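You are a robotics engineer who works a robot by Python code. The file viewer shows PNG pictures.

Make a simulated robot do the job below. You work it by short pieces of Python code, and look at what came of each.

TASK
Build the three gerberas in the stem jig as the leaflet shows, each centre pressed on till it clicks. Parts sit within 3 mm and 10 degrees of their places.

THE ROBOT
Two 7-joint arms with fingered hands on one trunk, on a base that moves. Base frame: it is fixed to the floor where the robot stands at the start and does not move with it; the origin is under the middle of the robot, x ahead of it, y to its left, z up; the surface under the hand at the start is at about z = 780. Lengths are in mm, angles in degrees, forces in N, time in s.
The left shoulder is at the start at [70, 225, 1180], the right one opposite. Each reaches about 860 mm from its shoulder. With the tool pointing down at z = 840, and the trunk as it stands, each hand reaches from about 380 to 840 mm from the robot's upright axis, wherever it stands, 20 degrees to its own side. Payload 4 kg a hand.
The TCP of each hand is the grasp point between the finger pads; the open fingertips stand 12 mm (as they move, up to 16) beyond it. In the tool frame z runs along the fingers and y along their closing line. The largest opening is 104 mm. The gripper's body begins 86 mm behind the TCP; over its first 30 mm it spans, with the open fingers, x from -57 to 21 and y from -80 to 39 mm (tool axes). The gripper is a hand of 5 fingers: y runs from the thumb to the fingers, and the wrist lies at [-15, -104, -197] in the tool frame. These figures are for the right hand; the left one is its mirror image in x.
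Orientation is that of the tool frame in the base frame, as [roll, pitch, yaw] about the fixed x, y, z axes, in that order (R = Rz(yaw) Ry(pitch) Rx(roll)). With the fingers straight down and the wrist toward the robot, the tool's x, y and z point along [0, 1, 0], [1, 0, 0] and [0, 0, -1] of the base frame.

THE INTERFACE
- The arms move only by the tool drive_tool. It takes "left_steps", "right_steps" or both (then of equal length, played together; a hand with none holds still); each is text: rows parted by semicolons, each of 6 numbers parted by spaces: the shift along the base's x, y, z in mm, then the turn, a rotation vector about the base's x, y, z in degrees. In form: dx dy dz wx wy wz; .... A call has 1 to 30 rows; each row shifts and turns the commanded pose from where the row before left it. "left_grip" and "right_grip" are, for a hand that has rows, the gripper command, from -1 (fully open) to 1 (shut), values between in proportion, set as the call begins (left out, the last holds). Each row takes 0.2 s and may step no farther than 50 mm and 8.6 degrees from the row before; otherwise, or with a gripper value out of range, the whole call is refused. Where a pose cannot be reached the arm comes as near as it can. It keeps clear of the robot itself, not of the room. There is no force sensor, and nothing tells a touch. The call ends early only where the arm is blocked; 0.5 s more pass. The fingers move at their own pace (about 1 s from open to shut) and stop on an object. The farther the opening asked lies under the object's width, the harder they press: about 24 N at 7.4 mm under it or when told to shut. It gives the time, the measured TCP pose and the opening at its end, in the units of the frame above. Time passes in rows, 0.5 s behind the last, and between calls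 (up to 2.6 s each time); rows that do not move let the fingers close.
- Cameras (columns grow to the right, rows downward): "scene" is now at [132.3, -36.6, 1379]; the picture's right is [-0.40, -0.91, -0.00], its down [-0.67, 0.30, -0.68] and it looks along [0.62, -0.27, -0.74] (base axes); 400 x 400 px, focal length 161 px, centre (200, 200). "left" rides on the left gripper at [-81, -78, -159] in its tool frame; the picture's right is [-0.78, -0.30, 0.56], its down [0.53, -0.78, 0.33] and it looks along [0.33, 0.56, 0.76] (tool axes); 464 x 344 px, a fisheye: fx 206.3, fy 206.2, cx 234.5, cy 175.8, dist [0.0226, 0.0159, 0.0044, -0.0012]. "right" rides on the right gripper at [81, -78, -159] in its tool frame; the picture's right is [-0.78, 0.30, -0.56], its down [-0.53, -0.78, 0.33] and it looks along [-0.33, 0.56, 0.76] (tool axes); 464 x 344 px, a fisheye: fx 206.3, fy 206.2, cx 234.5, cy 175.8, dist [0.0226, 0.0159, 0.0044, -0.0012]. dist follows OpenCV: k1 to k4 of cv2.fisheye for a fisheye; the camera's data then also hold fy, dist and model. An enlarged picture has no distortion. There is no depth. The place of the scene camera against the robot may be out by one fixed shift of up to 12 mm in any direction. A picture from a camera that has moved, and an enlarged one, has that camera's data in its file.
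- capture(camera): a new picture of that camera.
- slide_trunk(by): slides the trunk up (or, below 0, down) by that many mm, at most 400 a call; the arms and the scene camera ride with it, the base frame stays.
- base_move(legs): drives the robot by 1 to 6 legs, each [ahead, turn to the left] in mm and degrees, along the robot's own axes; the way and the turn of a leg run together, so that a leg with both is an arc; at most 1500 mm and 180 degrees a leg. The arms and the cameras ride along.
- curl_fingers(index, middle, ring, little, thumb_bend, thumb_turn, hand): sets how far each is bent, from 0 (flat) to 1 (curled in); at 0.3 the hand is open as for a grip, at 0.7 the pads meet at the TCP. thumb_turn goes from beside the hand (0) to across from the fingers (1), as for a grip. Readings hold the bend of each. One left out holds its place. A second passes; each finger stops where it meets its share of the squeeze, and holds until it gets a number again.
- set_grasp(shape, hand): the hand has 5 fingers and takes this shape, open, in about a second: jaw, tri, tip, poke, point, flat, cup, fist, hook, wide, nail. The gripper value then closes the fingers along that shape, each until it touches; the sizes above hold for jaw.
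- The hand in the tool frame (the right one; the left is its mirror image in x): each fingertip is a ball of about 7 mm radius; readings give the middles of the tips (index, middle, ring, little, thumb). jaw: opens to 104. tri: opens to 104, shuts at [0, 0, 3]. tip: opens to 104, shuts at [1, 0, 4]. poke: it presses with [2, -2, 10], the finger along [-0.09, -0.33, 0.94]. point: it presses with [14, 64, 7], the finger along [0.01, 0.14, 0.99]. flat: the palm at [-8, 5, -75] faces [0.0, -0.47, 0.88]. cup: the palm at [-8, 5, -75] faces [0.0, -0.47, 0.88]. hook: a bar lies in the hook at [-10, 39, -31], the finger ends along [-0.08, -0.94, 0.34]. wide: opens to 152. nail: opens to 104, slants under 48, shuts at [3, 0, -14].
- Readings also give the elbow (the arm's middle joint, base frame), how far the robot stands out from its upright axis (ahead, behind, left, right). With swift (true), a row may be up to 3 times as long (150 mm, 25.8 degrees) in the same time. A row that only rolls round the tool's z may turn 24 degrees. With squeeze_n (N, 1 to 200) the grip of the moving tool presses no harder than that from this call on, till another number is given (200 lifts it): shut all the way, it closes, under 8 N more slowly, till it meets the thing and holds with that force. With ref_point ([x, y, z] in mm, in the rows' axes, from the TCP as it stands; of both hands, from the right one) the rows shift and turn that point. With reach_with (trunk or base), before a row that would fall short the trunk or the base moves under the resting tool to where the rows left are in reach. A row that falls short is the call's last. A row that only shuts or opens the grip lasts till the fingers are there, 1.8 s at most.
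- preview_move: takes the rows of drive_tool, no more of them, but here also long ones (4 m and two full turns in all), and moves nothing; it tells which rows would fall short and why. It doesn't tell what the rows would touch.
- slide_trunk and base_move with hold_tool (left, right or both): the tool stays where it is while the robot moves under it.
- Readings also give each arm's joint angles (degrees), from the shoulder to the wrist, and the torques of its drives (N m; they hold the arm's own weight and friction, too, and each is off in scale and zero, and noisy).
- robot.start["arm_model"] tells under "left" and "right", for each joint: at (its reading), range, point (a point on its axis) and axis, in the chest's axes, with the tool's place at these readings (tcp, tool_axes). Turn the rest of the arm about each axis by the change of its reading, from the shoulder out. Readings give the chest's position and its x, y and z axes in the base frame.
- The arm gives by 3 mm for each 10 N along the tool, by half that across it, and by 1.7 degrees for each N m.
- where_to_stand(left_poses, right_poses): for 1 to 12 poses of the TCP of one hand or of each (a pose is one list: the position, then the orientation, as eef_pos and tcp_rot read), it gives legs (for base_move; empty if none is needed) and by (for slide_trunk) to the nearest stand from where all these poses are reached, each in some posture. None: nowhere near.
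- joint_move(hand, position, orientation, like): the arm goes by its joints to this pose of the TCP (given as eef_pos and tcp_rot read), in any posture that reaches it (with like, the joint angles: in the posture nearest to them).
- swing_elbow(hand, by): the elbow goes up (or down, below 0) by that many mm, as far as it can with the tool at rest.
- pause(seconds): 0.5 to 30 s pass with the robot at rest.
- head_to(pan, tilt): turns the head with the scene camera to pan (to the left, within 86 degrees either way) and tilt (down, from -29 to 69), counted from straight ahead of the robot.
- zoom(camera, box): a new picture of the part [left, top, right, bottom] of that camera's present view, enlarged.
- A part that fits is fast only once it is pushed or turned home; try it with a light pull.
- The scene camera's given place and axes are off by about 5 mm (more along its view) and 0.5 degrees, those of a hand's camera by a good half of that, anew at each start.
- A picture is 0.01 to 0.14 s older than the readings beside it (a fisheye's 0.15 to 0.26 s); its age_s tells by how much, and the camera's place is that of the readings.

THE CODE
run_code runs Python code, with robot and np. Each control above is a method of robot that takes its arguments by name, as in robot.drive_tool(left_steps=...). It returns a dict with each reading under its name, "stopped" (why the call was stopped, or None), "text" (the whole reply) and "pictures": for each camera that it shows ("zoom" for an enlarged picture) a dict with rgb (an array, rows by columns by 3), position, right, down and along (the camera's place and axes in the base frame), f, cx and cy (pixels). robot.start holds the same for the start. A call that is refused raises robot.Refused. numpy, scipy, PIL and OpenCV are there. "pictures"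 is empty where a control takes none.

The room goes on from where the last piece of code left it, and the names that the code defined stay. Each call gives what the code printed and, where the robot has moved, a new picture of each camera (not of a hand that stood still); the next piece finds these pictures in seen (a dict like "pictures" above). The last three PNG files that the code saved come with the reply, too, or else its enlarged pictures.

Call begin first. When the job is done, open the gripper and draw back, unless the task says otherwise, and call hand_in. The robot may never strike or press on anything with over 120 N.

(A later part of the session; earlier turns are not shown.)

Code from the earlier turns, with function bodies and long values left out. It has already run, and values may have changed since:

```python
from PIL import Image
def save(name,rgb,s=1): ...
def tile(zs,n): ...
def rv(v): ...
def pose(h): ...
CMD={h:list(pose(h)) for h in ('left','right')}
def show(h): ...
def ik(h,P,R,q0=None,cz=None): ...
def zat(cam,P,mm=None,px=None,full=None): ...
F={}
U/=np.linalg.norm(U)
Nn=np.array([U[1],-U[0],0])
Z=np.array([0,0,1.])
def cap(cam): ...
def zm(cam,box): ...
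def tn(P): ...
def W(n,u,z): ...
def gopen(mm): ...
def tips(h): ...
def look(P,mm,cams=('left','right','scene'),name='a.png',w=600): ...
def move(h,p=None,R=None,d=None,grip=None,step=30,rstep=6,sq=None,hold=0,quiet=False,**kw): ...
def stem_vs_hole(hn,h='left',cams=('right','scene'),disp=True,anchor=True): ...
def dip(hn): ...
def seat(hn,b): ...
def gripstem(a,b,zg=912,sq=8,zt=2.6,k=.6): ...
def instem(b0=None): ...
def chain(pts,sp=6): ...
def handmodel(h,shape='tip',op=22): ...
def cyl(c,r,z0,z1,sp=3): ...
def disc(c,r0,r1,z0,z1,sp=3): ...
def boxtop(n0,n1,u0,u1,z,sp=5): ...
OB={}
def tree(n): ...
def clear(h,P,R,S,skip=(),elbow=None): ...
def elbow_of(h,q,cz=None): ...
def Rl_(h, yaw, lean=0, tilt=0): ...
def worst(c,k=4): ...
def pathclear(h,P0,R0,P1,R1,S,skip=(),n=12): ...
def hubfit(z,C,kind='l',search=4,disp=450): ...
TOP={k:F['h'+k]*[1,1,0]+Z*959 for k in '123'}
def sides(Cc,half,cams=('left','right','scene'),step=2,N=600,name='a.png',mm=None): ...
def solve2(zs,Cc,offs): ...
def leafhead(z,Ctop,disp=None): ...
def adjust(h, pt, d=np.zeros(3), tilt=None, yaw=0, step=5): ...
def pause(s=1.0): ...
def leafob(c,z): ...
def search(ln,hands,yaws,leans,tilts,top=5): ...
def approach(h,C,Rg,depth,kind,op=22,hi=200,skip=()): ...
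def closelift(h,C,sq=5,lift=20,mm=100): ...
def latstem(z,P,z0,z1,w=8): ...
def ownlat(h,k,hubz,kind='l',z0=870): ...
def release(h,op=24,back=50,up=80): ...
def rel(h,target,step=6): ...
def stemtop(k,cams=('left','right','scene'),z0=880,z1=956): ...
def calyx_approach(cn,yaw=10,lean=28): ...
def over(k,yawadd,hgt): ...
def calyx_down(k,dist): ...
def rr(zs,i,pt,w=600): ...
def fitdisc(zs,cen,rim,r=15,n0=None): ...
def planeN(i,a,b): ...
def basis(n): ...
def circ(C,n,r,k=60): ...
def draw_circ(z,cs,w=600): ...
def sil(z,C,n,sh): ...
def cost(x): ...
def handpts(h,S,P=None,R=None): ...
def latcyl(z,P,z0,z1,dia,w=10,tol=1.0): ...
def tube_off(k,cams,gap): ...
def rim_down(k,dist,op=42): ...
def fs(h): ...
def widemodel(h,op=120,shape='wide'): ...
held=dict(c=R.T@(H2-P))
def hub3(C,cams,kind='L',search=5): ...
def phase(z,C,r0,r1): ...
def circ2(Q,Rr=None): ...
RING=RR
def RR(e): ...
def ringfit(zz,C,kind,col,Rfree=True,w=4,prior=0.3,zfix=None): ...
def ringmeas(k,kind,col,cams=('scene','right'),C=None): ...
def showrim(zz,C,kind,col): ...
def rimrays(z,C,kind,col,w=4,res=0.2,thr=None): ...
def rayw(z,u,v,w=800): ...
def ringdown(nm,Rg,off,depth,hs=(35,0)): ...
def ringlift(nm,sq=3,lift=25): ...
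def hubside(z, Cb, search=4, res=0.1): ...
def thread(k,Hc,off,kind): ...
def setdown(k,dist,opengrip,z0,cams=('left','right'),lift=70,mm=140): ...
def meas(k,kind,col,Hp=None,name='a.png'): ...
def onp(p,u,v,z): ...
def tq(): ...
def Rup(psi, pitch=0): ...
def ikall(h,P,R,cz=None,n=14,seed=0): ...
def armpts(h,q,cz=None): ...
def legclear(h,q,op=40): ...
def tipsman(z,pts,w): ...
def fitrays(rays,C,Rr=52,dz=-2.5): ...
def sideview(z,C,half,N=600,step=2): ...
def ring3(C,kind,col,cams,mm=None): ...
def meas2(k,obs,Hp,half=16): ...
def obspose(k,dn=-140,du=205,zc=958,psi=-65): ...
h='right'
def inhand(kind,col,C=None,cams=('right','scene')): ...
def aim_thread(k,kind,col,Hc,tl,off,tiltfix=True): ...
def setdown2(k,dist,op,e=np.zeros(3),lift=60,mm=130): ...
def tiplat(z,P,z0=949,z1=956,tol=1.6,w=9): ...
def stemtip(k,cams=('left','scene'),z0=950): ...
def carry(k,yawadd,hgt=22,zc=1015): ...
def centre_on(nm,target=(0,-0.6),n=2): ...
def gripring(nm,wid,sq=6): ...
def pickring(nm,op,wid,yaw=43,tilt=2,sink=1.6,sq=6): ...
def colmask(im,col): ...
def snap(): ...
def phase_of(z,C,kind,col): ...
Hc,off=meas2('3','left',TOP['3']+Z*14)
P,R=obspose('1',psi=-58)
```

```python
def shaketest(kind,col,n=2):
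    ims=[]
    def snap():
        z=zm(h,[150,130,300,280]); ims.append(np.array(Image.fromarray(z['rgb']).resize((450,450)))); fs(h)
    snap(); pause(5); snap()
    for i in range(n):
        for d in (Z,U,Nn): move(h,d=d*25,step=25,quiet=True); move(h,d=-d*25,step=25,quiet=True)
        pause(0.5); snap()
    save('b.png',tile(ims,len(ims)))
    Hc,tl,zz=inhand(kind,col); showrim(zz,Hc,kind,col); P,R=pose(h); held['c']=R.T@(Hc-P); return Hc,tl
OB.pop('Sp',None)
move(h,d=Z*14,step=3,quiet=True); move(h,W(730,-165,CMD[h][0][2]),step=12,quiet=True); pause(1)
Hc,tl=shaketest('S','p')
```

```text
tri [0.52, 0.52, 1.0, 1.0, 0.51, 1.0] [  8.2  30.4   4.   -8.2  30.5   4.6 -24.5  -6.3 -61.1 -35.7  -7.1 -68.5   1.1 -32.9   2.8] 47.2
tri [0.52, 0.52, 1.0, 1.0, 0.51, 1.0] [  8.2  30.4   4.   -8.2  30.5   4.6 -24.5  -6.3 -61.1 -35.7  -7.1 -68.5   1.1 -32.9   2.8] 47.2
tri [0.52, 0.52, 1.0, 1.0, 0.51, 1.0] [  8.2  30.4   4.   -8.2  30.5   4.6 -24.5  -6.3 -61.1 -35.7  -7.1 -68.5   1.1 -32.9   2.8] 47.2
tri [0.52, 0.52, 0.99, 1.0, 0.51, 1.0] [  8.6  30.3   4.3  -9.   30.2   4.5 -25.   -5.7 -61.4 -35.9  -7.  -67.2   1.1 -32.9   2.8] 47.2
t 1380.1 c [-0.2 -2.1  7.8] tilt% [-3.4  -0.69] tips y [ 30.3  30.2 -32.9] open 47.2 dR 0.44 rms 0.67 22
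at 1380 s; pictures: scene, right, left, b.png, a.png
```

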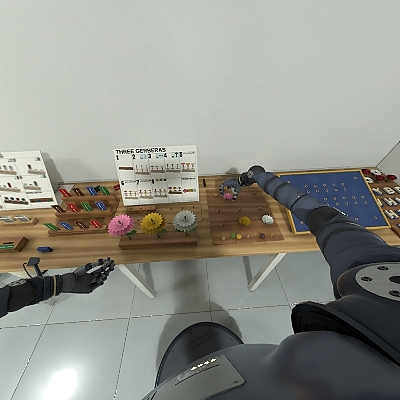

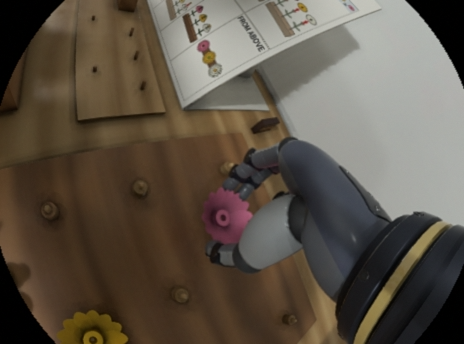

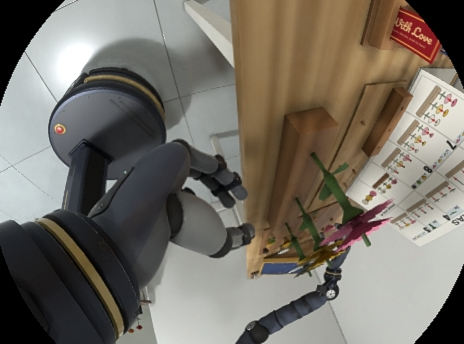

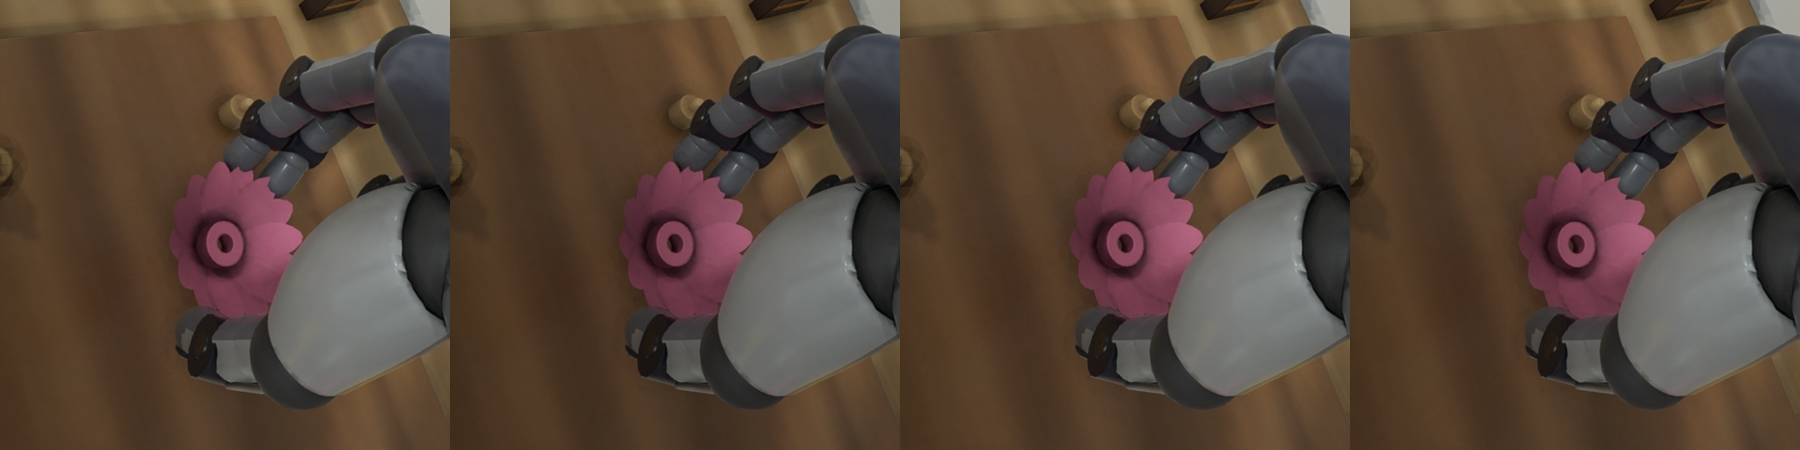

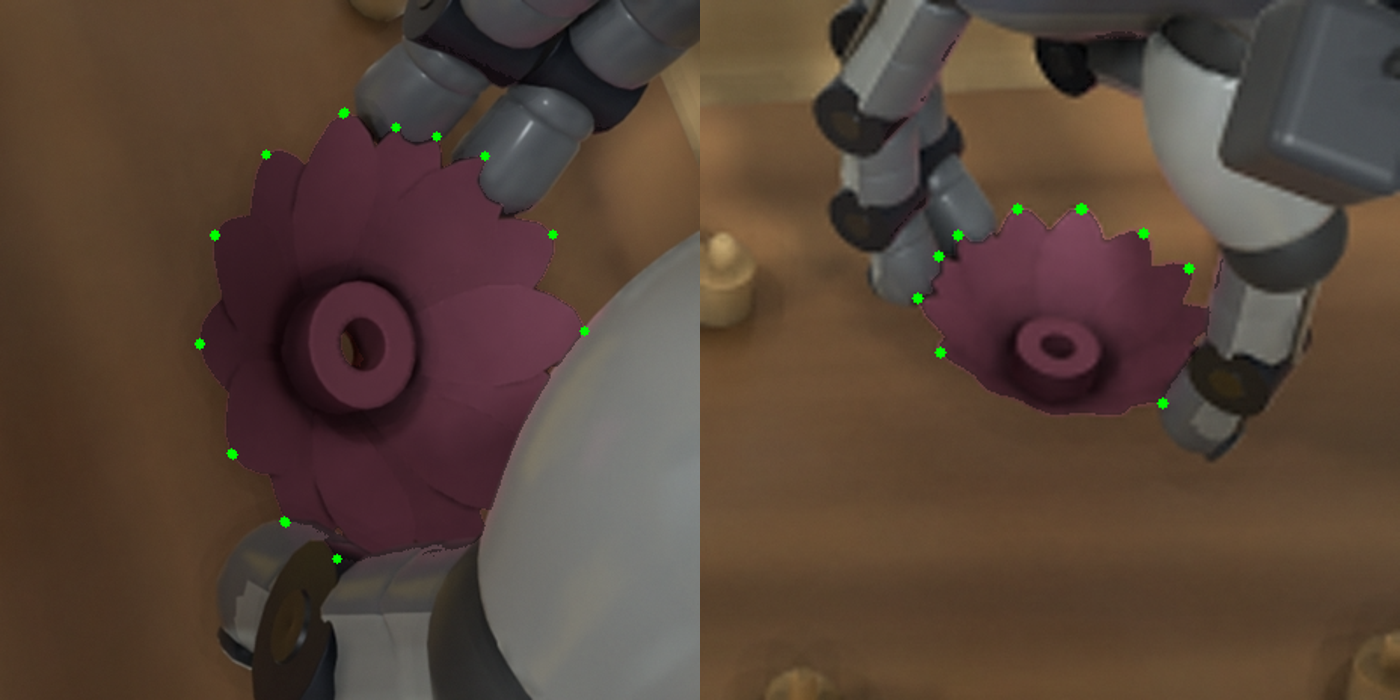

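```python
def carry2(k,yawadd,hgt=21,zc=1008):
    move(h,W(680,-110,CMD[h][0][2]+30),step=12,quiet=True); move(h,W(640,-70,zc),step=14,quiet=True); pause(0.5)
    P,R=pose(h); Hh,sc,d=hubfit(zat(h,P+R@held['c'],mm=50),P+R@held['c'],'L',5); print('hub score',round(sc,2))
    assert sc>0.16
    Rn=rv([0,0,yawadd])@CMD[h][1]
    move(h,TOP[k]*[1,1,0]+Z*zc-Rn@held['c'],Rn,step=16,rstep=2,quiet=True); pause(0.5)
    rel(h,TOP[k]+Z*hgt-Rn@held['c']); show(h); fs(h)
    Hc,off=meas2(k,'left',pose(h)[0]+pose(h)[1]@held['c'])
    zs=look(Hc,95,name='b.png'); return Hc,off
Rn=rv([0,0,25.7])@CMD[h][1]; Pn=TOP['1']-Z*9-Rn@held['c']; q=ik(h,Pn,Rn); print(q,worst(clear(h,Pn,Rn,widemodel(h,70,'tri'),elbow=elbow_of(h,q[0]))))
adjust(h,pose(h)[0]+pose(h)[1]@held['c'],tilt=(-4.5*Nn-2.5*U)/100)
Hc,off=carry2('1',25.7)
```

```text
(array([ 69.,   8., -78.,  73.,  58., -56.,  17.]), 0.0, 31) [('M1', 0.6), ('L1', 17.6), ('stem1', 27.3), ('cal1', 32.2)]
hub score 0.03
Traceback (most recent call last):
  File "code213", line 13, in <module>
    Hc,off=carry2('1',25.7)
           ~~~~~~^^^^^^^^^^
  File "code213", line 5, in carry2
    assert sc>0.16
           ^^^^^^^
AssertionError
at 1387 s; pictures: scene, right, left, 3450_zoom.png
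```

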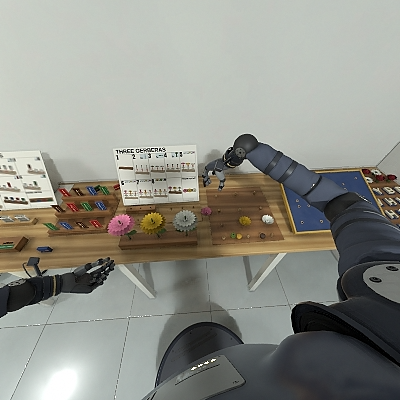

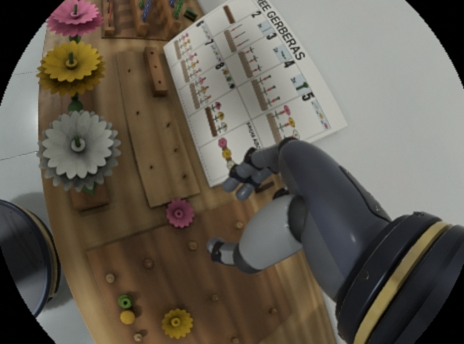

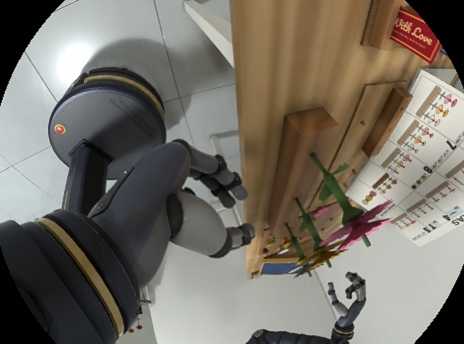

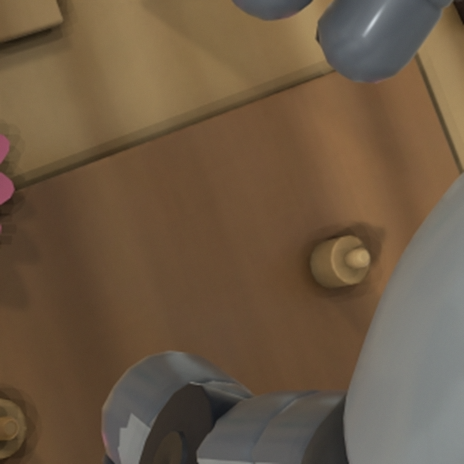

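```python
move(h,W(680,-70,900),Rl_('right',35,0,0),step=20,rstep=3); pause(0.8)
p=cap('scene'); C=onp(p,206.5,211,795); print(tn(C))
zs=look(C,150,cams=('right','scene'),w=800,name='b.png')
zz={c:zat(c,C,mm=100) for c in ('right','scene')}
Hh,sc,d=hubfit(zz['scene'],C*[1,1,0]+Z*790,'L',14); print(tn(Hh),sc)
Hm,e=hub3(Hh,('right','scene'),search=7); print(tn(Hm),e)
Hc,tl=ringfit(zz,Hm,'S','p',w=6); print(tn(Hc)); showrim(zz,Hc,'S','p')
```

```text
right t 1388.4 pos [ 614.1 -301.4  897.7] err [-0.24 -1.59 -2.3 ] rerr [-0.03  0.1   0.04] open 46.2 q [ 40.  48. -43.  87.  51. -56.  12.]
[677.64 -47.64 795.  ]
[672.99 -46.73 790.  ] 0.279958575963974
right [-0.35 -0.07  0.  ] 0.31
scene [-0.03 -0.06  0.  ] 0.28
[672.41 -46.78 790.69] [0.04 0.04]
ringfit n 37 d [ 0.06 -0.16 -0.3 ] tilt% [0.8  4.14] dR 1.47 rms 0.16
[672.47 -46.94 790.39]
at 1389 s; pictures: scene, right, left, b.png, a.png
```

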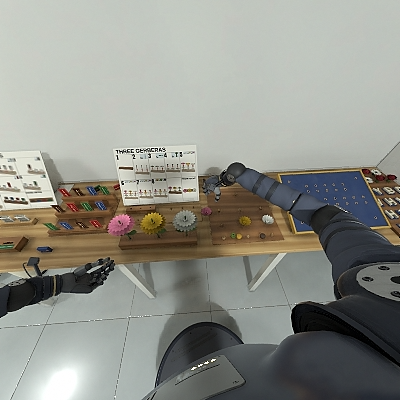

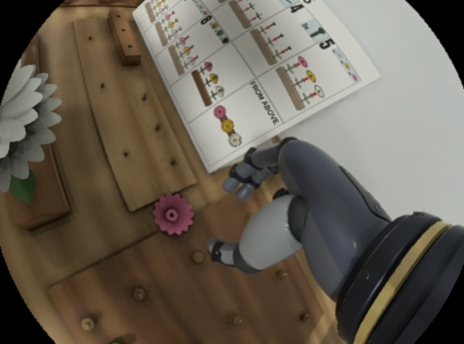

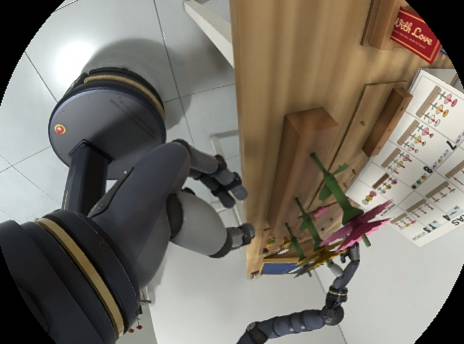

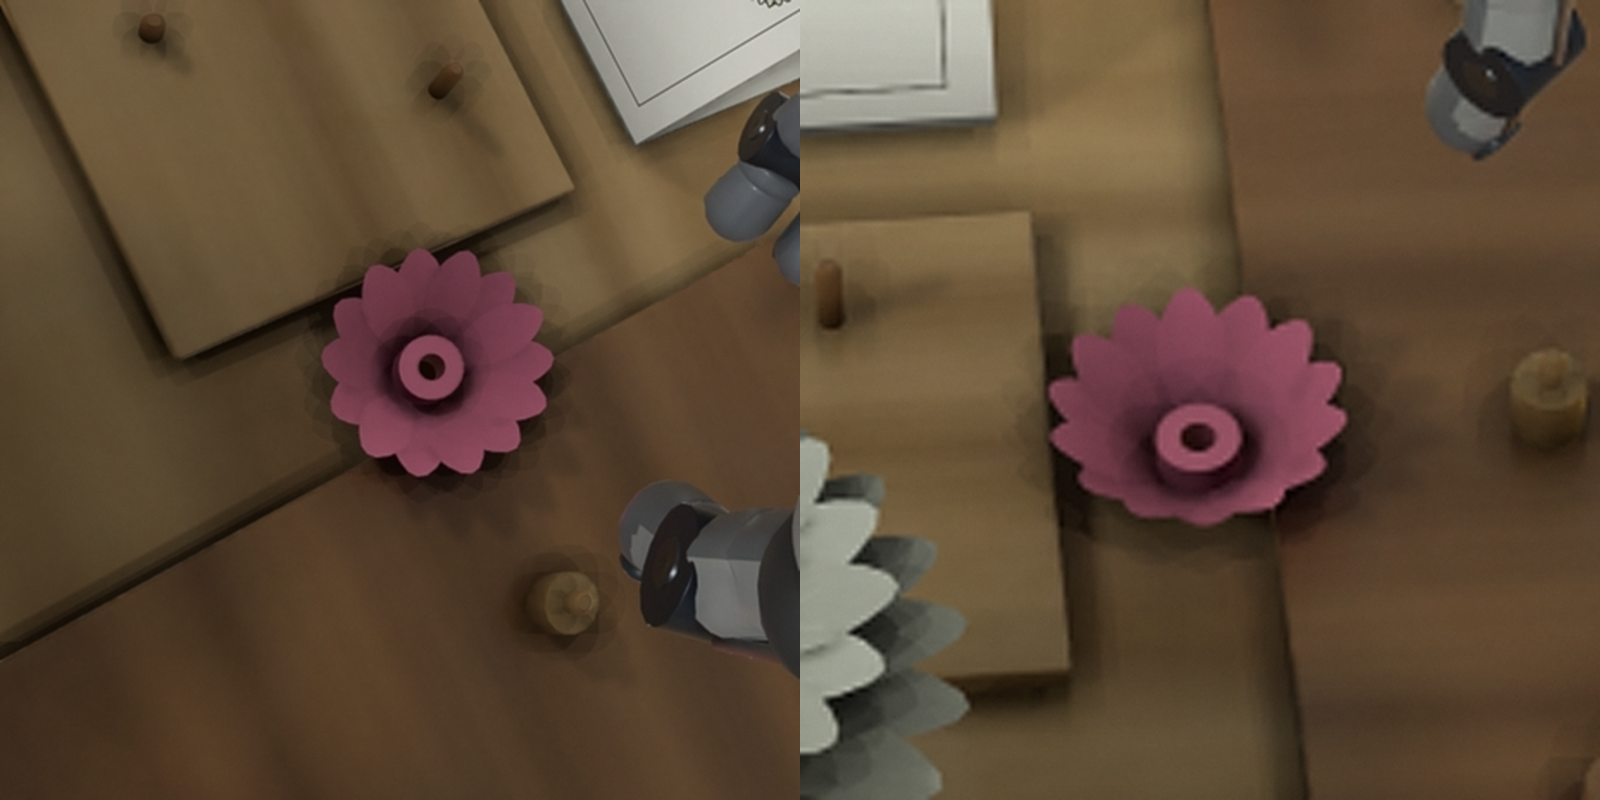

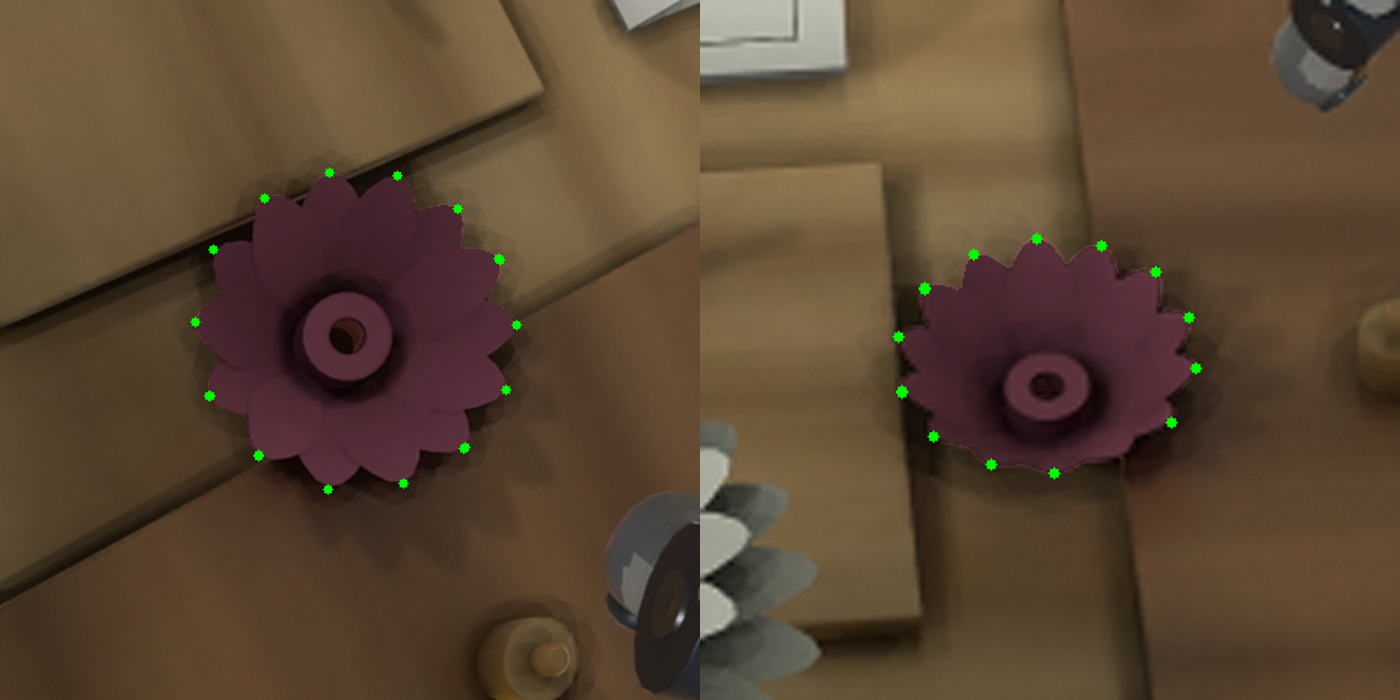

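```python
RING['S']=(28,9.9,14); F['Sp']=Hm.copy()
OB['pegs']=[p for n_ in (789.5,674.5,515) for u_ in (-112.5,-224.5,-336.4) for p in cyl(W(n_,u_,0),7,787,799,3)+cyl(W(n_,u_,0),2.8,799,807,2)]+cyl(W(585,-112.8,0),7,787,807,3)
def clamp_pose(Ht,yaw,pitch,r=22.0):
    # Ht: hub top centre; pinch point on the near wall
    R=Rl_('right',yaw,0,pitch); f=np.cos(np.radians(yaw))*Nn+np.sin(np.radians(yaw))*U
    pin=Ht-f*r+Z*(-9+2.2+(r-8)*0.85)
    return pin-R@[0,-0.5,3.6],R
for nm,Ht in (('Sy',F['Sy']),('Sw',F['Sw']),('peg',W(674.5,-224.5,807.9))):
  for pitch in (49,40):
    for yaw in (0,15,30,45,60):
        P,R=clamp_pose(Ht,yaw,pitch); q=ik(h,P,R,q0=[10,30,0,80,90,-50,-70])
        print(nm,pitch,yaw,q[0],q[1],q[2],worst(clear(h,P,R,handmodel(h,'tri',14),skip=(nm,),elbow=elbow_of(h,q[0])),3))
for k in '123':
    for yaw in (15,40,65):
        P,R=clamp_pose(TOP[k]-Z*4,yaw,49); q=ik(h,P,R,q0=[30,20,-20,70,90,-40,-70]); print(k,yaw,q,worst(clear(h,P,R,handmodel(h,'tri',8),skip=('stem'+k,),elbow=elbow_of(h,q[0])),3))
```

```text
Sy 49 0 [-27.  23.   0.  99.  83.  27. -56.] 0.0 39 [('pegs', -2.9), ('table', 11.1), ('centres', 13.9)]
Sy 49 15 [ -18.   -0.   34.   94.  111.  -30. -105.] 0.0 23 [('pegs', 7.1), ('table', 11.1), ('centres', 30.3)]
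Sy 49 30 [ -13.    5.   40.   86.  106.  -51. -100.] 0.0 28 [('table', 11.1), ('centres', 13.6), ('pegs', 21.2)]
Sy 49 45 [  -7.   14.   42.   75.  105.  -69. -100.] 0.0 37 [('centres', 3.4), ('table', 11.1), ('board', 24.7)]
Sy 49 60 [  -0.   25.   34.   59.  109.  -82. -105.] 0.0 33 [('board', 3.3), ('centres', 8.7), ('table', 11.1)]
Sy 40 0 [-20.  52. -26. 105. 119.  50. -65.] 0.0 39 [('pegs', 3.5), ('table', 12.7), ('centres', 16.4)]
Sy 40 15 [-25.  14.  20. 100.  90. -12. -72.] 0.0 37 [('pegs', 10.6), ('table', 12.7), ('centres', 31.2)]
Sy 40 30 [-17.  11.  33.  93.  96. -42. -84.] 0.0 34 [('table', 12.7), ('centres', 20.8), ('pegs', 23.4)]
Sy 40 45 [-10.  17.  37.  82.  98. -62. -90.] 0.0 40 [('table', 12.7), ('centres', 13.1), ('Sw', 31.1)]
Sy 40 60 [ -4.  27.  31.  68. 104. -75. -97.] 0.0 40 [('table', 12.7), ('centres', 17.2), ('Sw', 22.1)]
Sw 49 0 [ -15.   -3.   46.   92.  110.  -28. -104.] 0.0 20 [('pegs', -2.8), ('table', 11.2), ('centres', 15.7)]
Sw 49 15 [-11.   4.  54.  84. 104. -50. -99.] 0.0 27 [('pegs', 7.0), ('table', 11.2), ('board', 26.4)]
Sw 49 30 [  -6.   13.   57.   71.  102.  -69. -100.] 0.0 36 [('table', 11.2), ('board', 11.8), ('pegs', 21.1)]
Sw 49 45 [  -2.   26.   50.   54.  107.  -82. -106.] 0.0 33 [('board', 3.7), ('table', 11.2), ('pegs', 34.6)]
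Sw 49 60 [  12.   40.   36.   23.  107.  -98. -119.] 0.0 17 [('board', -6.5), ('table', 11.2), ('pegs', 45.7)]
Sw 40 0 [-31.  23.  20.  98.  97.   5. -64.] 0.0 35 [('pegs', 3.4), ('table', 12.8), ('centres', 18.0)]
Sw 40 15 [-17.   9.  46.  90.  94. -40. -83.] 0.0 32 [('pegs', 10.5), ('table', 12.8), ('board', 28.9)]
Sw 40 30 [-10.  15.  51.  79.  96. -62. -90.] 0.0 38 [('table', 12.8), ('board', 18.8), ('pegs', 23.2)]
Sw 40 45 [ -6.  26.  47.  63. 102. -76. -97.] 0.0 39 [('board', 9.7), ('table', 12.8), ('pegs', 35.6)]
Sw 40 60 [   3.   39.   33.   42.  109.  -88. -109.] 0.0 27 [('board', 0.6), ('table', 12.8), ('pegs', 46.0)]
peg 49 0 [-11.  21.   4.  86.  81.  18. -57.] 0.0 44 [('Sy', -7.6), ('table', 11.0), ('pegs', 13.3)]
peg 49 15 [  -4.    5.   34.   81.  104.  -30. -101.] 0.0 28 [('Sy', -8.6), ('table', 11.0), ('pegs', 13.3)]
peg 49 30 [   2.   10.   40.   71.   99.  -52. -100.] 0.0 33 [('Sy', 7.5), ('table', 11.0), ('pegs', 13.4)]
peg 49 45 [  10.   19.   41.   55.   99.  -70. -104.] 0.0 42 [('board', -2.7), ('Sw', 7.8), ('table', 11.0)]
peg 49 60 [  25.   32.   33.   24.   98.  -87. -116.] 0.0 22 [('board', -24.6), ('table', 11.0), ('Sw', 12.8)]
peg 40 0 [-11.  22.   5.  92. -48. -17.  74.] 0.0 45 [('Sy', -6.8), ('pegs', 11.3), ('table', 12.7)]
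peg 40 15 [-12.  25.  12.  87.  86.  -8. -61.] 0.0 48 [('Sy', -4.5), ('pegs', 11.2), ('table', 12.7)]
peg 40 30 [ -2.  16.  31.  78.  92. -43. -84.] 0.0 39 [('Sy', 9.3), ('pegs', 11.3), ('table', 12.7)]
peg 40 45 [  7.  22.  34.  63.  94. -63. -93.] 0.0 45 [('pegs', 11.3), ('table', 12.7), ('Sw', 24.0)]
peg 40 60 [  18.   31.   26.   41.   99.  -78. -104.] 0.0 37 [('board', 5.4), ('pegs', 11.2), ('table', 12.7)]
1 15 (array([  27.,   -7.,  -64.,   83.,  119.,   72., -102.]), 0.0, 16) [('M1', 1.2), ('L1', 17.0), ('cal1', 24.3)]
1 40 (array([  32.,   12.,  -67.,   96.,  136.,   49., -104.]), 0.0, 28) [('M1', 0.9), ('L1', 16.9), ('cal1', 24.7)]
1 65 (array([ 34.,  21., -59.,  93., -14., -14.,  53.]), 0.0, 44) [('M1', 0.5), ('L1', 16.8), ('M2', 17.5)]
2 15 (array([  11.,    8.,  -54.,  107.,  117.,   65., -111.]), 0.0, 31) [('M2', 1.0), ('L2', 16.9), ('cal2', 24.5)]
2 40 (array([ 13.,  26., -50., 114., -41., -39.,  67.]), 0.0, 30) [('M2', 1.0), ('L2', 16.9), ('cal2', 24.6)]
2 65 (array([ 20.,  37., -47., 108.,  20.,  -8.,  19.]), 0.0, 36) [('M2', 0.8), ('L2', 16.9), ('M3', 18.2)]
3 15 (array([ -3.,  25., -41., 124., -59., -56.,  71.]), 0.0, 20) [('M3', 0.9), ('L3', 17.2), ('cal3', 23.7)]
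3 40 (array([ -5.,  43., -31., 124., -42., -26.,  74.]), 0.0, 20) [('M3', 0.8), ('L3', 16.8), ('cal3', 24.8)]
3 65 (array([ -7.,  25.,  -1., 113.,  91., -38., -63.]), 0.0, 31) [('M3', -0.2), ('L3', 16.5), ('cal3', 26.1)]
at 1389 s; pictures: none, as the robot has not moved
```

```python
PEG=W(674.5,-112.4,807.9)
for yaw in (20,27,35):
    P,R=clamp_pose(PEG,yaw,45); q=ik(h,P,R,q0=[0,20,10,80,90,-40,-80]); print(yaw,q,worst(clear(h,P,R,handmodel(h,'tri',14),elbow=elbow_of(h,q[0])),4))
Rg=Rl_('right',35,0,0.5)
move(h,F['Sp']+Z*75,Rg,grip=gopen(70),step=15)
zs=ringdown('Sp',Rg,[0,0,3.4],-(9.9-2.5),hs=(32,0)); centre_on('Sp',n=1)
move(h,grip=gopen(48),sq=5,hold=5,quiet=True); pause(0.5); fs(h)
P,R=pose(h); held.clear(); held.update(c=R.T@(F['Sp']-P))
move(h,d=Z*31,step=5,quiet=True); move(h,d=(PEG-F['Sp'])*[1,1,0],step=8,quiet=True); pause(0.6)
Hc,tl,zz=inhand('S','p'); showrim(zz,Hc,'S','p'); print(tn(Hc-PEG))
Hm,e=hub3(Hc,('right','scene')); print(tn(Hm-PEG),e)
```

```text
20 (array([ -6.,  11.,  10.,  86.,  96., -11., -86.]), 0.0, 34) [('table', 11.7), ('pegs', 12.4), ('centres', 28.2), ('Sy', 33.8)]
27 (array([ -4.,  11.,  15.,  83.,  98., -23., -89.]), 0.0, 34) [('table', 11.7), ('pegs', 12.5), ('Sy', 26.9), ('centres', 28.5)]
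35 (array([ -1.,  12.,  19.,  79.,  98., -36., -92.]), 0.0, 35) [('table', 11.7), ('pegs', 12.5), ('Sy', 19.8), ('centres', 35.4)]
right t 1390.4 pos [ 614.5 -278.   863.1] err [-0.7  -2.6  -2.59] rerr [ 0.03 -0.1   0.14] open 66.7 q [ 37.  44. -44.  85.  46. -53.  14.]
hub in own cam [-0.75 -0.43  0.  ] 0.31
corr [-1.75  1.8   1.49]
corr [-0.57  0.63 -0.21]
miss [ 0.09 -0.18 -0.89]
[11.87  3.59  4.19  6.43 -0.02  0.82  0.03] [ 615.2 -275.6  800.6] [  8.7  42.1   3.8  -0.1 -42.5   3.4]
hub in tool [ 0.4 -0.2  9.9] 0.29
tri [0.51, 0.52, 0.98, 0.99, 0.51, 1.0] [  9.   31.8   4.1  -8.8  30.5   3.9 -24.3  -5.6 -61.3 -35.5  -7.3 -65.7  -0.7 -32.9   2.6] 48.7
t 1403.2 c [ 0.8  0.4 10.9] tilt% [-12.78   5.97] tips y [ 31.8  30.5 -32.9] open 48.8 dR -0.91 rms 0.65 25
[-1.31  1.28 13.68]
right [-0.08 -0.51  0.  ] 0.24
scene [-0.56 -0.36  0.  ] 0.24
[ 0.05  0.5  11.37] [0.03 0.03]
at 1403 s; pictures: scene, right, left, a.png
```

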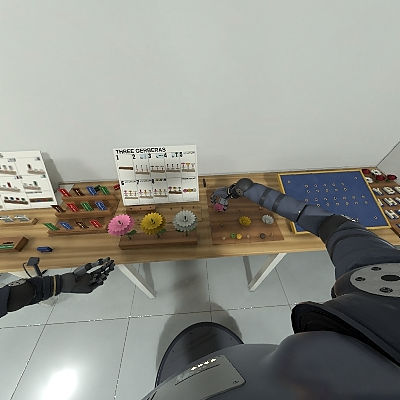

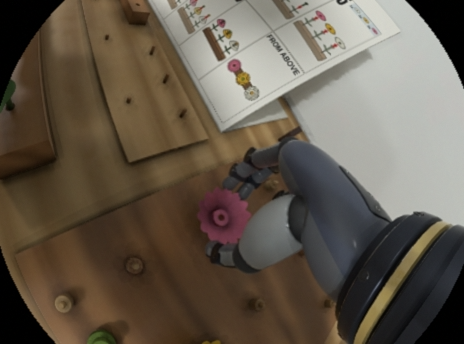

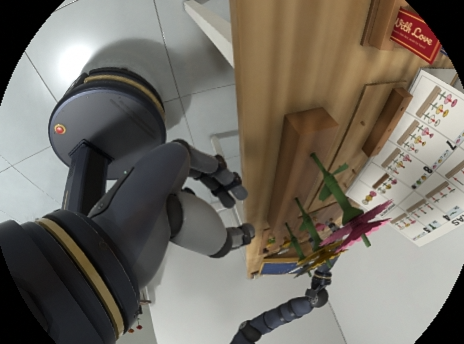

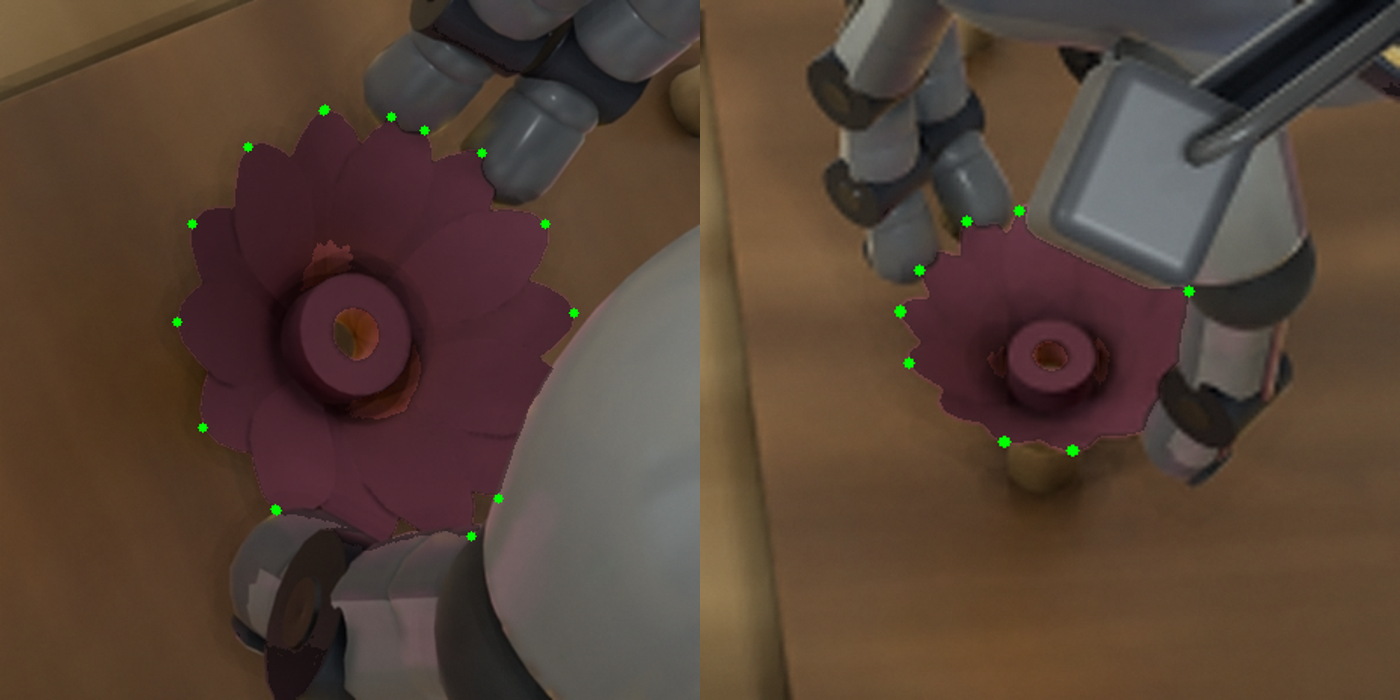

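```python
adjust(h,PEG+0.4*Nn+0.35*U+Z*3.5,d=-0.4*Nn-0.35*U,tilt=(-10*Nn+4.5*U)/100)
move(h,d=-Z*11,step=2,quiet=True); pause(0.5); move(h,grip=gopen(70),hold=3,quiet=True); pause(0.5); move(h,d=Z*50,step=8,quiet=True); pause(0.6)
Hm,e=hub3(PEG,('right','scene')); print(tn(Hm-PEG),e)
zz={c:zat(c,PEG,mm=80) for c in ('right','scene')}; Hc,tl=ringfit(zz,PEG,'S','p'); showrim(zz,Hc,'S','p'); print(phase_of(zz['right'],Hc,'S','p'))
```

```text
right [-0.69 -1.16  0.  ] 0.31
scene [ 0.06 -0.88  0.  ] 0.27
[-1.13 -0.86  1.34] [0.25 0.25]
ringfit n 33 d [-1.06 -1.04  1.36] tilt% [-0.01 -0.07] dR -0.10 rms 0.21
(np.float64(-12.7), np.float64(1.0), 19)
at 1412 s; pictures: scene, right, left, a.png
```

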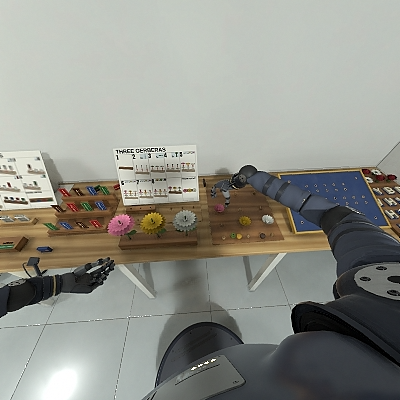

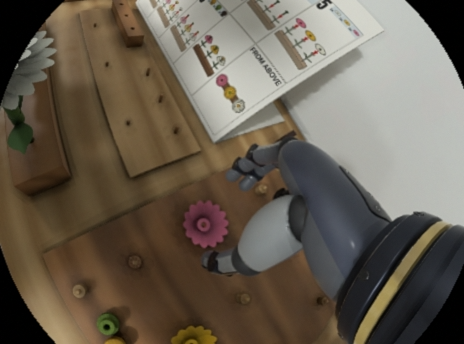

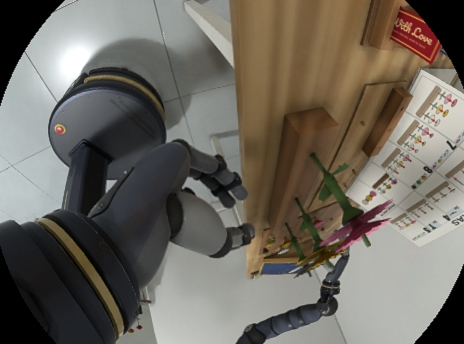

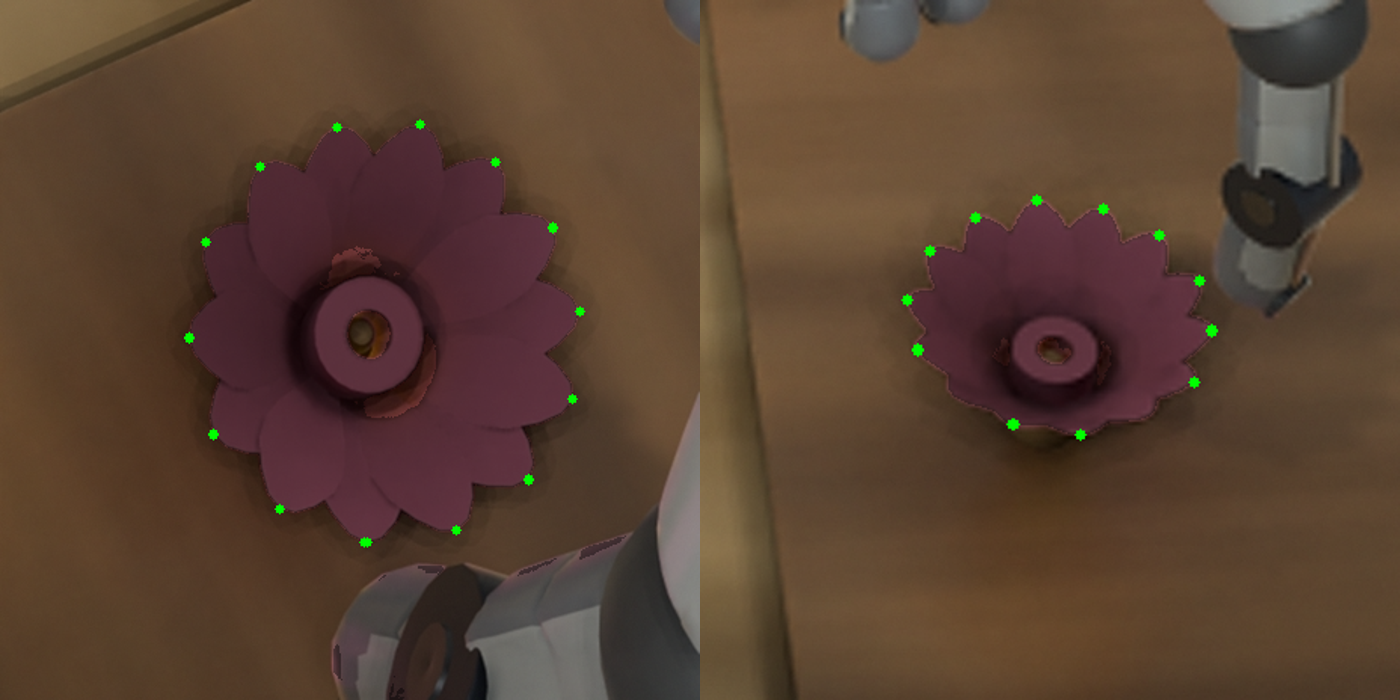

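```python
F['Sp']=PEG.copy()
Pc,Rc=clamp_pose(F['Sp'],28,50,r=21.5)
print(worst(clear(h,Pc,Rc,handmodel(h,'tri',16))),pathclear(h,Pc-Rc[:,2]*25,Rc,Pc,Rc,handmodel(h,'tri',16)))
move(h,d=Z*40,grip=gopen(18),quiet=True)
move(h,Pc-Rc[:,2]*25+Z*70,Rc,step=10,rstep=4); fs(h)
rel(h,Pc-Rc[:,2]*25,step=10); show(h)
Hm,e=hub3(F['Sp'],('right','scene')); print(tn(Hm-F['Sp']),e)
zs=look(Pc,90,cams=('right','scene','left'))
```

```text
[('table', 9.7), ('pegs', 13.4), ('centres', 15.5), ('Sy', 16.0)] [('table', 9.7), ('pegs', 13.4), ('centres', 15.5), ('Sy', 16.0), ('Sw', 85.6)]
right t 1416.2 pos [ 551.8 -346.7  898.8] err [-0.1  -3.08 -2.54] rerr [-0.11  0.09 -0.26] open 17.3 q [-12.  35.  -1. 100.   8.   2.  26.]
tri [0.63, 0.63, 0.95, 0.96, 0.63, 1.0] [  9.   16.1   3.8  -8.3  16.8   4.2 -24.4  -7.4 -54.9 -36.9  -8.7 -62.1   0.3 -17.4   2.3] 17.3
right miss [-0.29  1.09  1.76]
right t 1418.6 pos [ 552.  -342.5  833.1] err [ 0.01 -1.95 -0.78] rerr [-0.13  0.18 -0.26] open 17.3 q [-10.  30.  -5.  87.   6.  12.  23.]
right [ 1.65 -0.3   0.  ] 0.09
scene [ 0.06 -0.88  0.  ] 0.25
[-0.58 -0.67  0.73] [0.08 0.08]
at 1419 s; pictures: scene, right, left, a.png
```

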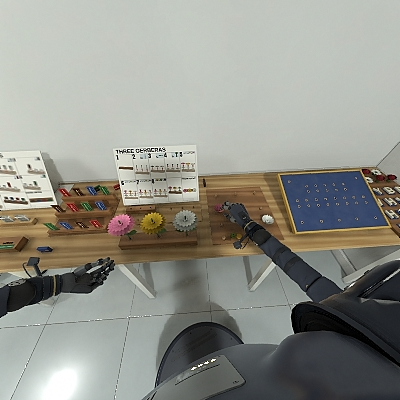

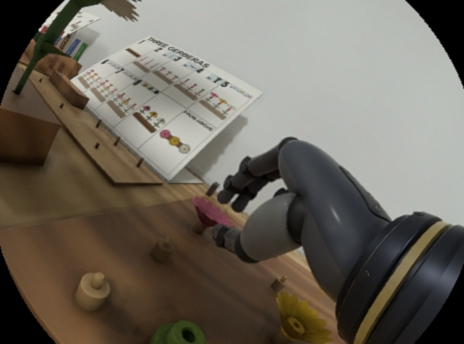

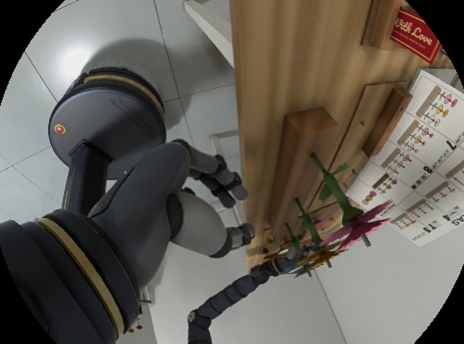

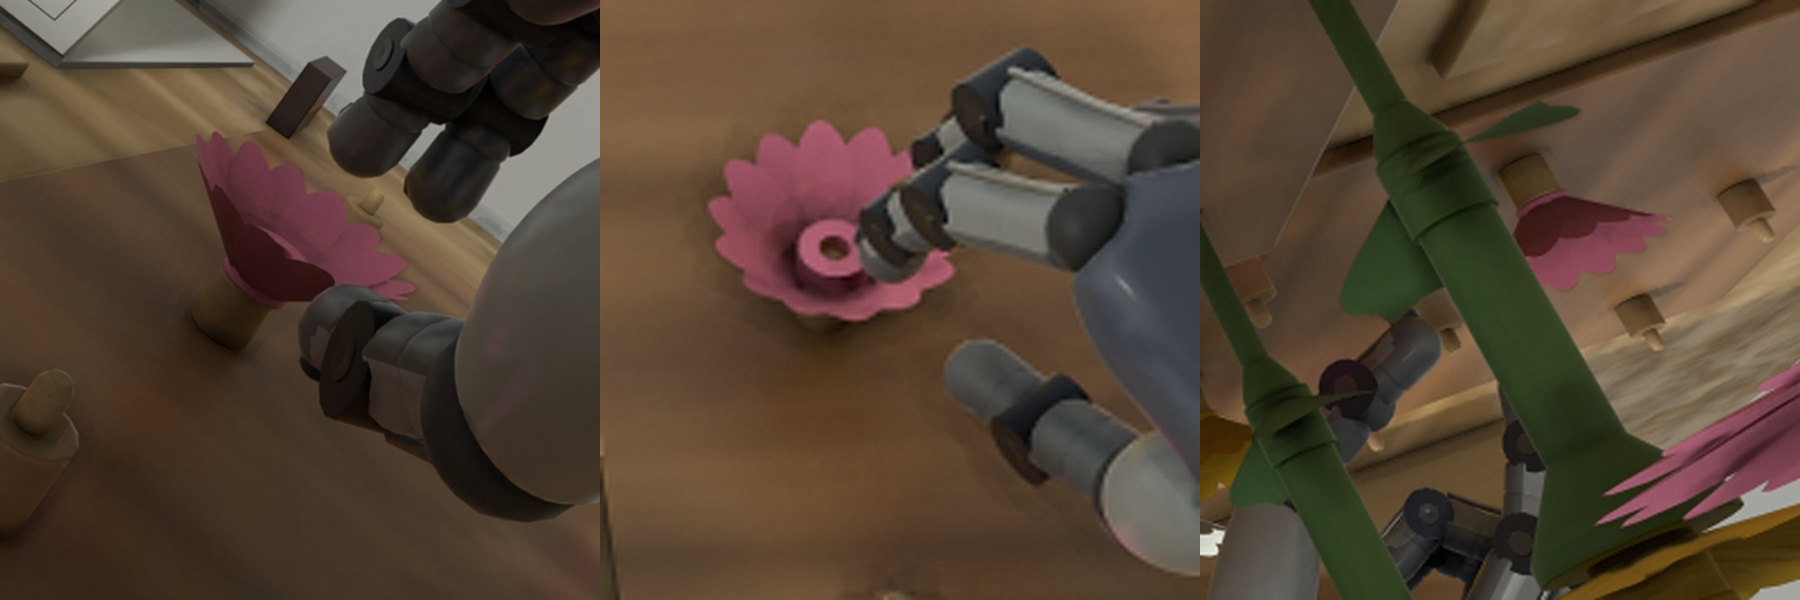

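```python
e=Pc+(-0.6*Nn-0.7*U+0.7*Z)-pose(h)[0]
move(h,d=e-Rc[:,2]*18,step=3,quiet=True); move(h,d=Rc[:,2]*18,step=4,quiet=True); pause(0.6); show(h); tq(); print(tn(pose(h)[0]-Pc))
zs=look(Pc,80,cams=('right','scene','left'))
```

```text
right t 1421.5 pos [ 570.3 -342.9  816.9] err [ 0.24 -3.4   0.14] rerr [-0.13  0.18 -0.26] open 17.3 q [-5. 29. -7. 80.  6. 15. 23.]
[4.98 4.57 2.59 8.86 0.16 1.13 0.07] [ 570.3 -342.9  816.9] [  9.   16.1   3.8   0.3 -17.4   2.3]
[ 0.12 -1.98  1.63]
at 1422 s; pictures: scene, right, a.png
```

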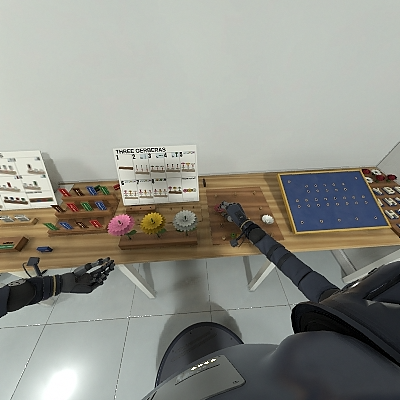

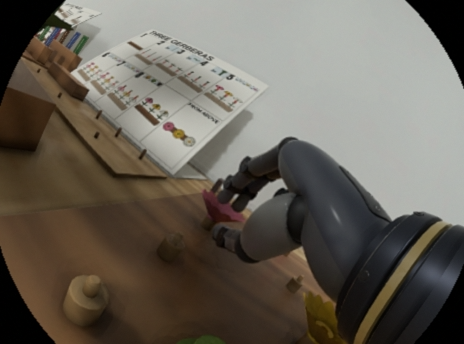

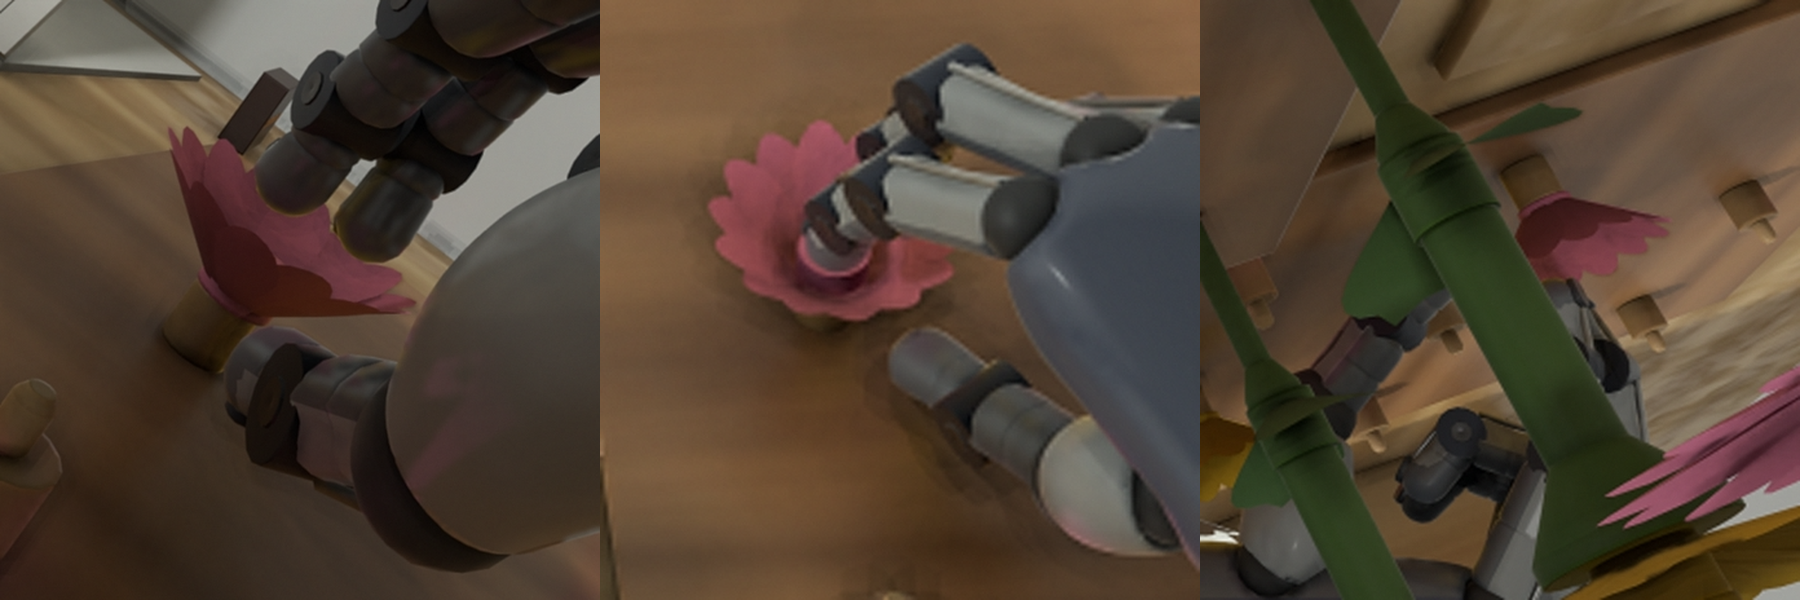

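```python
move(h,d=1.2*U-0.5*Z+Rc[:,2]*1.0,step=2,quiet=True); pause(0.5)
move(h,grip=1,sq=5,hold=6,quiet=True); pause(1); fs(h)
z0_=look(Pc,80,cams=('right','scene'),name='b.png')
P,R=pose(h); held.clear(); held.update(c=R.T@(F['Sp']+0.7*Z-P))
move(h,d=Z*12,step=2,quiet=True); move(h,d=Z*15,step=5,quiet=True); pause(2); fs(h)
Hc,tl,zz=inhand('S','p'); pause(5); Hc,tl,zz=inhand('S','p'); showrim(zz,Hc,'S','p')
```

```text
tri [0.7, 0.7, 1.0, 1.0, 0.7, 1.0] [  9.5   3.8   3.3  -8.5   5.8   4.9 -25.1  -5.7 -63.6 -36.8  -5.8 -69.1   0.4  -8.8   3.3] 0.0
tri [0.7, 0.7, 1.0, 1.0, 0.69, 1.0] [  8.8   2.9   3.2  -8.5   5.8   4.9 -25.1  -5.7 -63.6 -36.8  -5.8 -69.1   0.6  -7.9   3. ] 0.0
t 1431.3 c [ 3.1  8.1 18.6] tilt% [-4.95 21.88] tips y [ 2.9  5.8 -7.9] open 0.0 dR 0.07 rms 0.09 7
t 1436.3 c [ 2.5  8.1 18.7] tilt% [-5.61 13.56] tips y [ 2.9  5.6 -8.2] open 0.0 dR 0.04 rms 0.12 6
at 1436 s; pictures: scene, right, b.png, a.png
```

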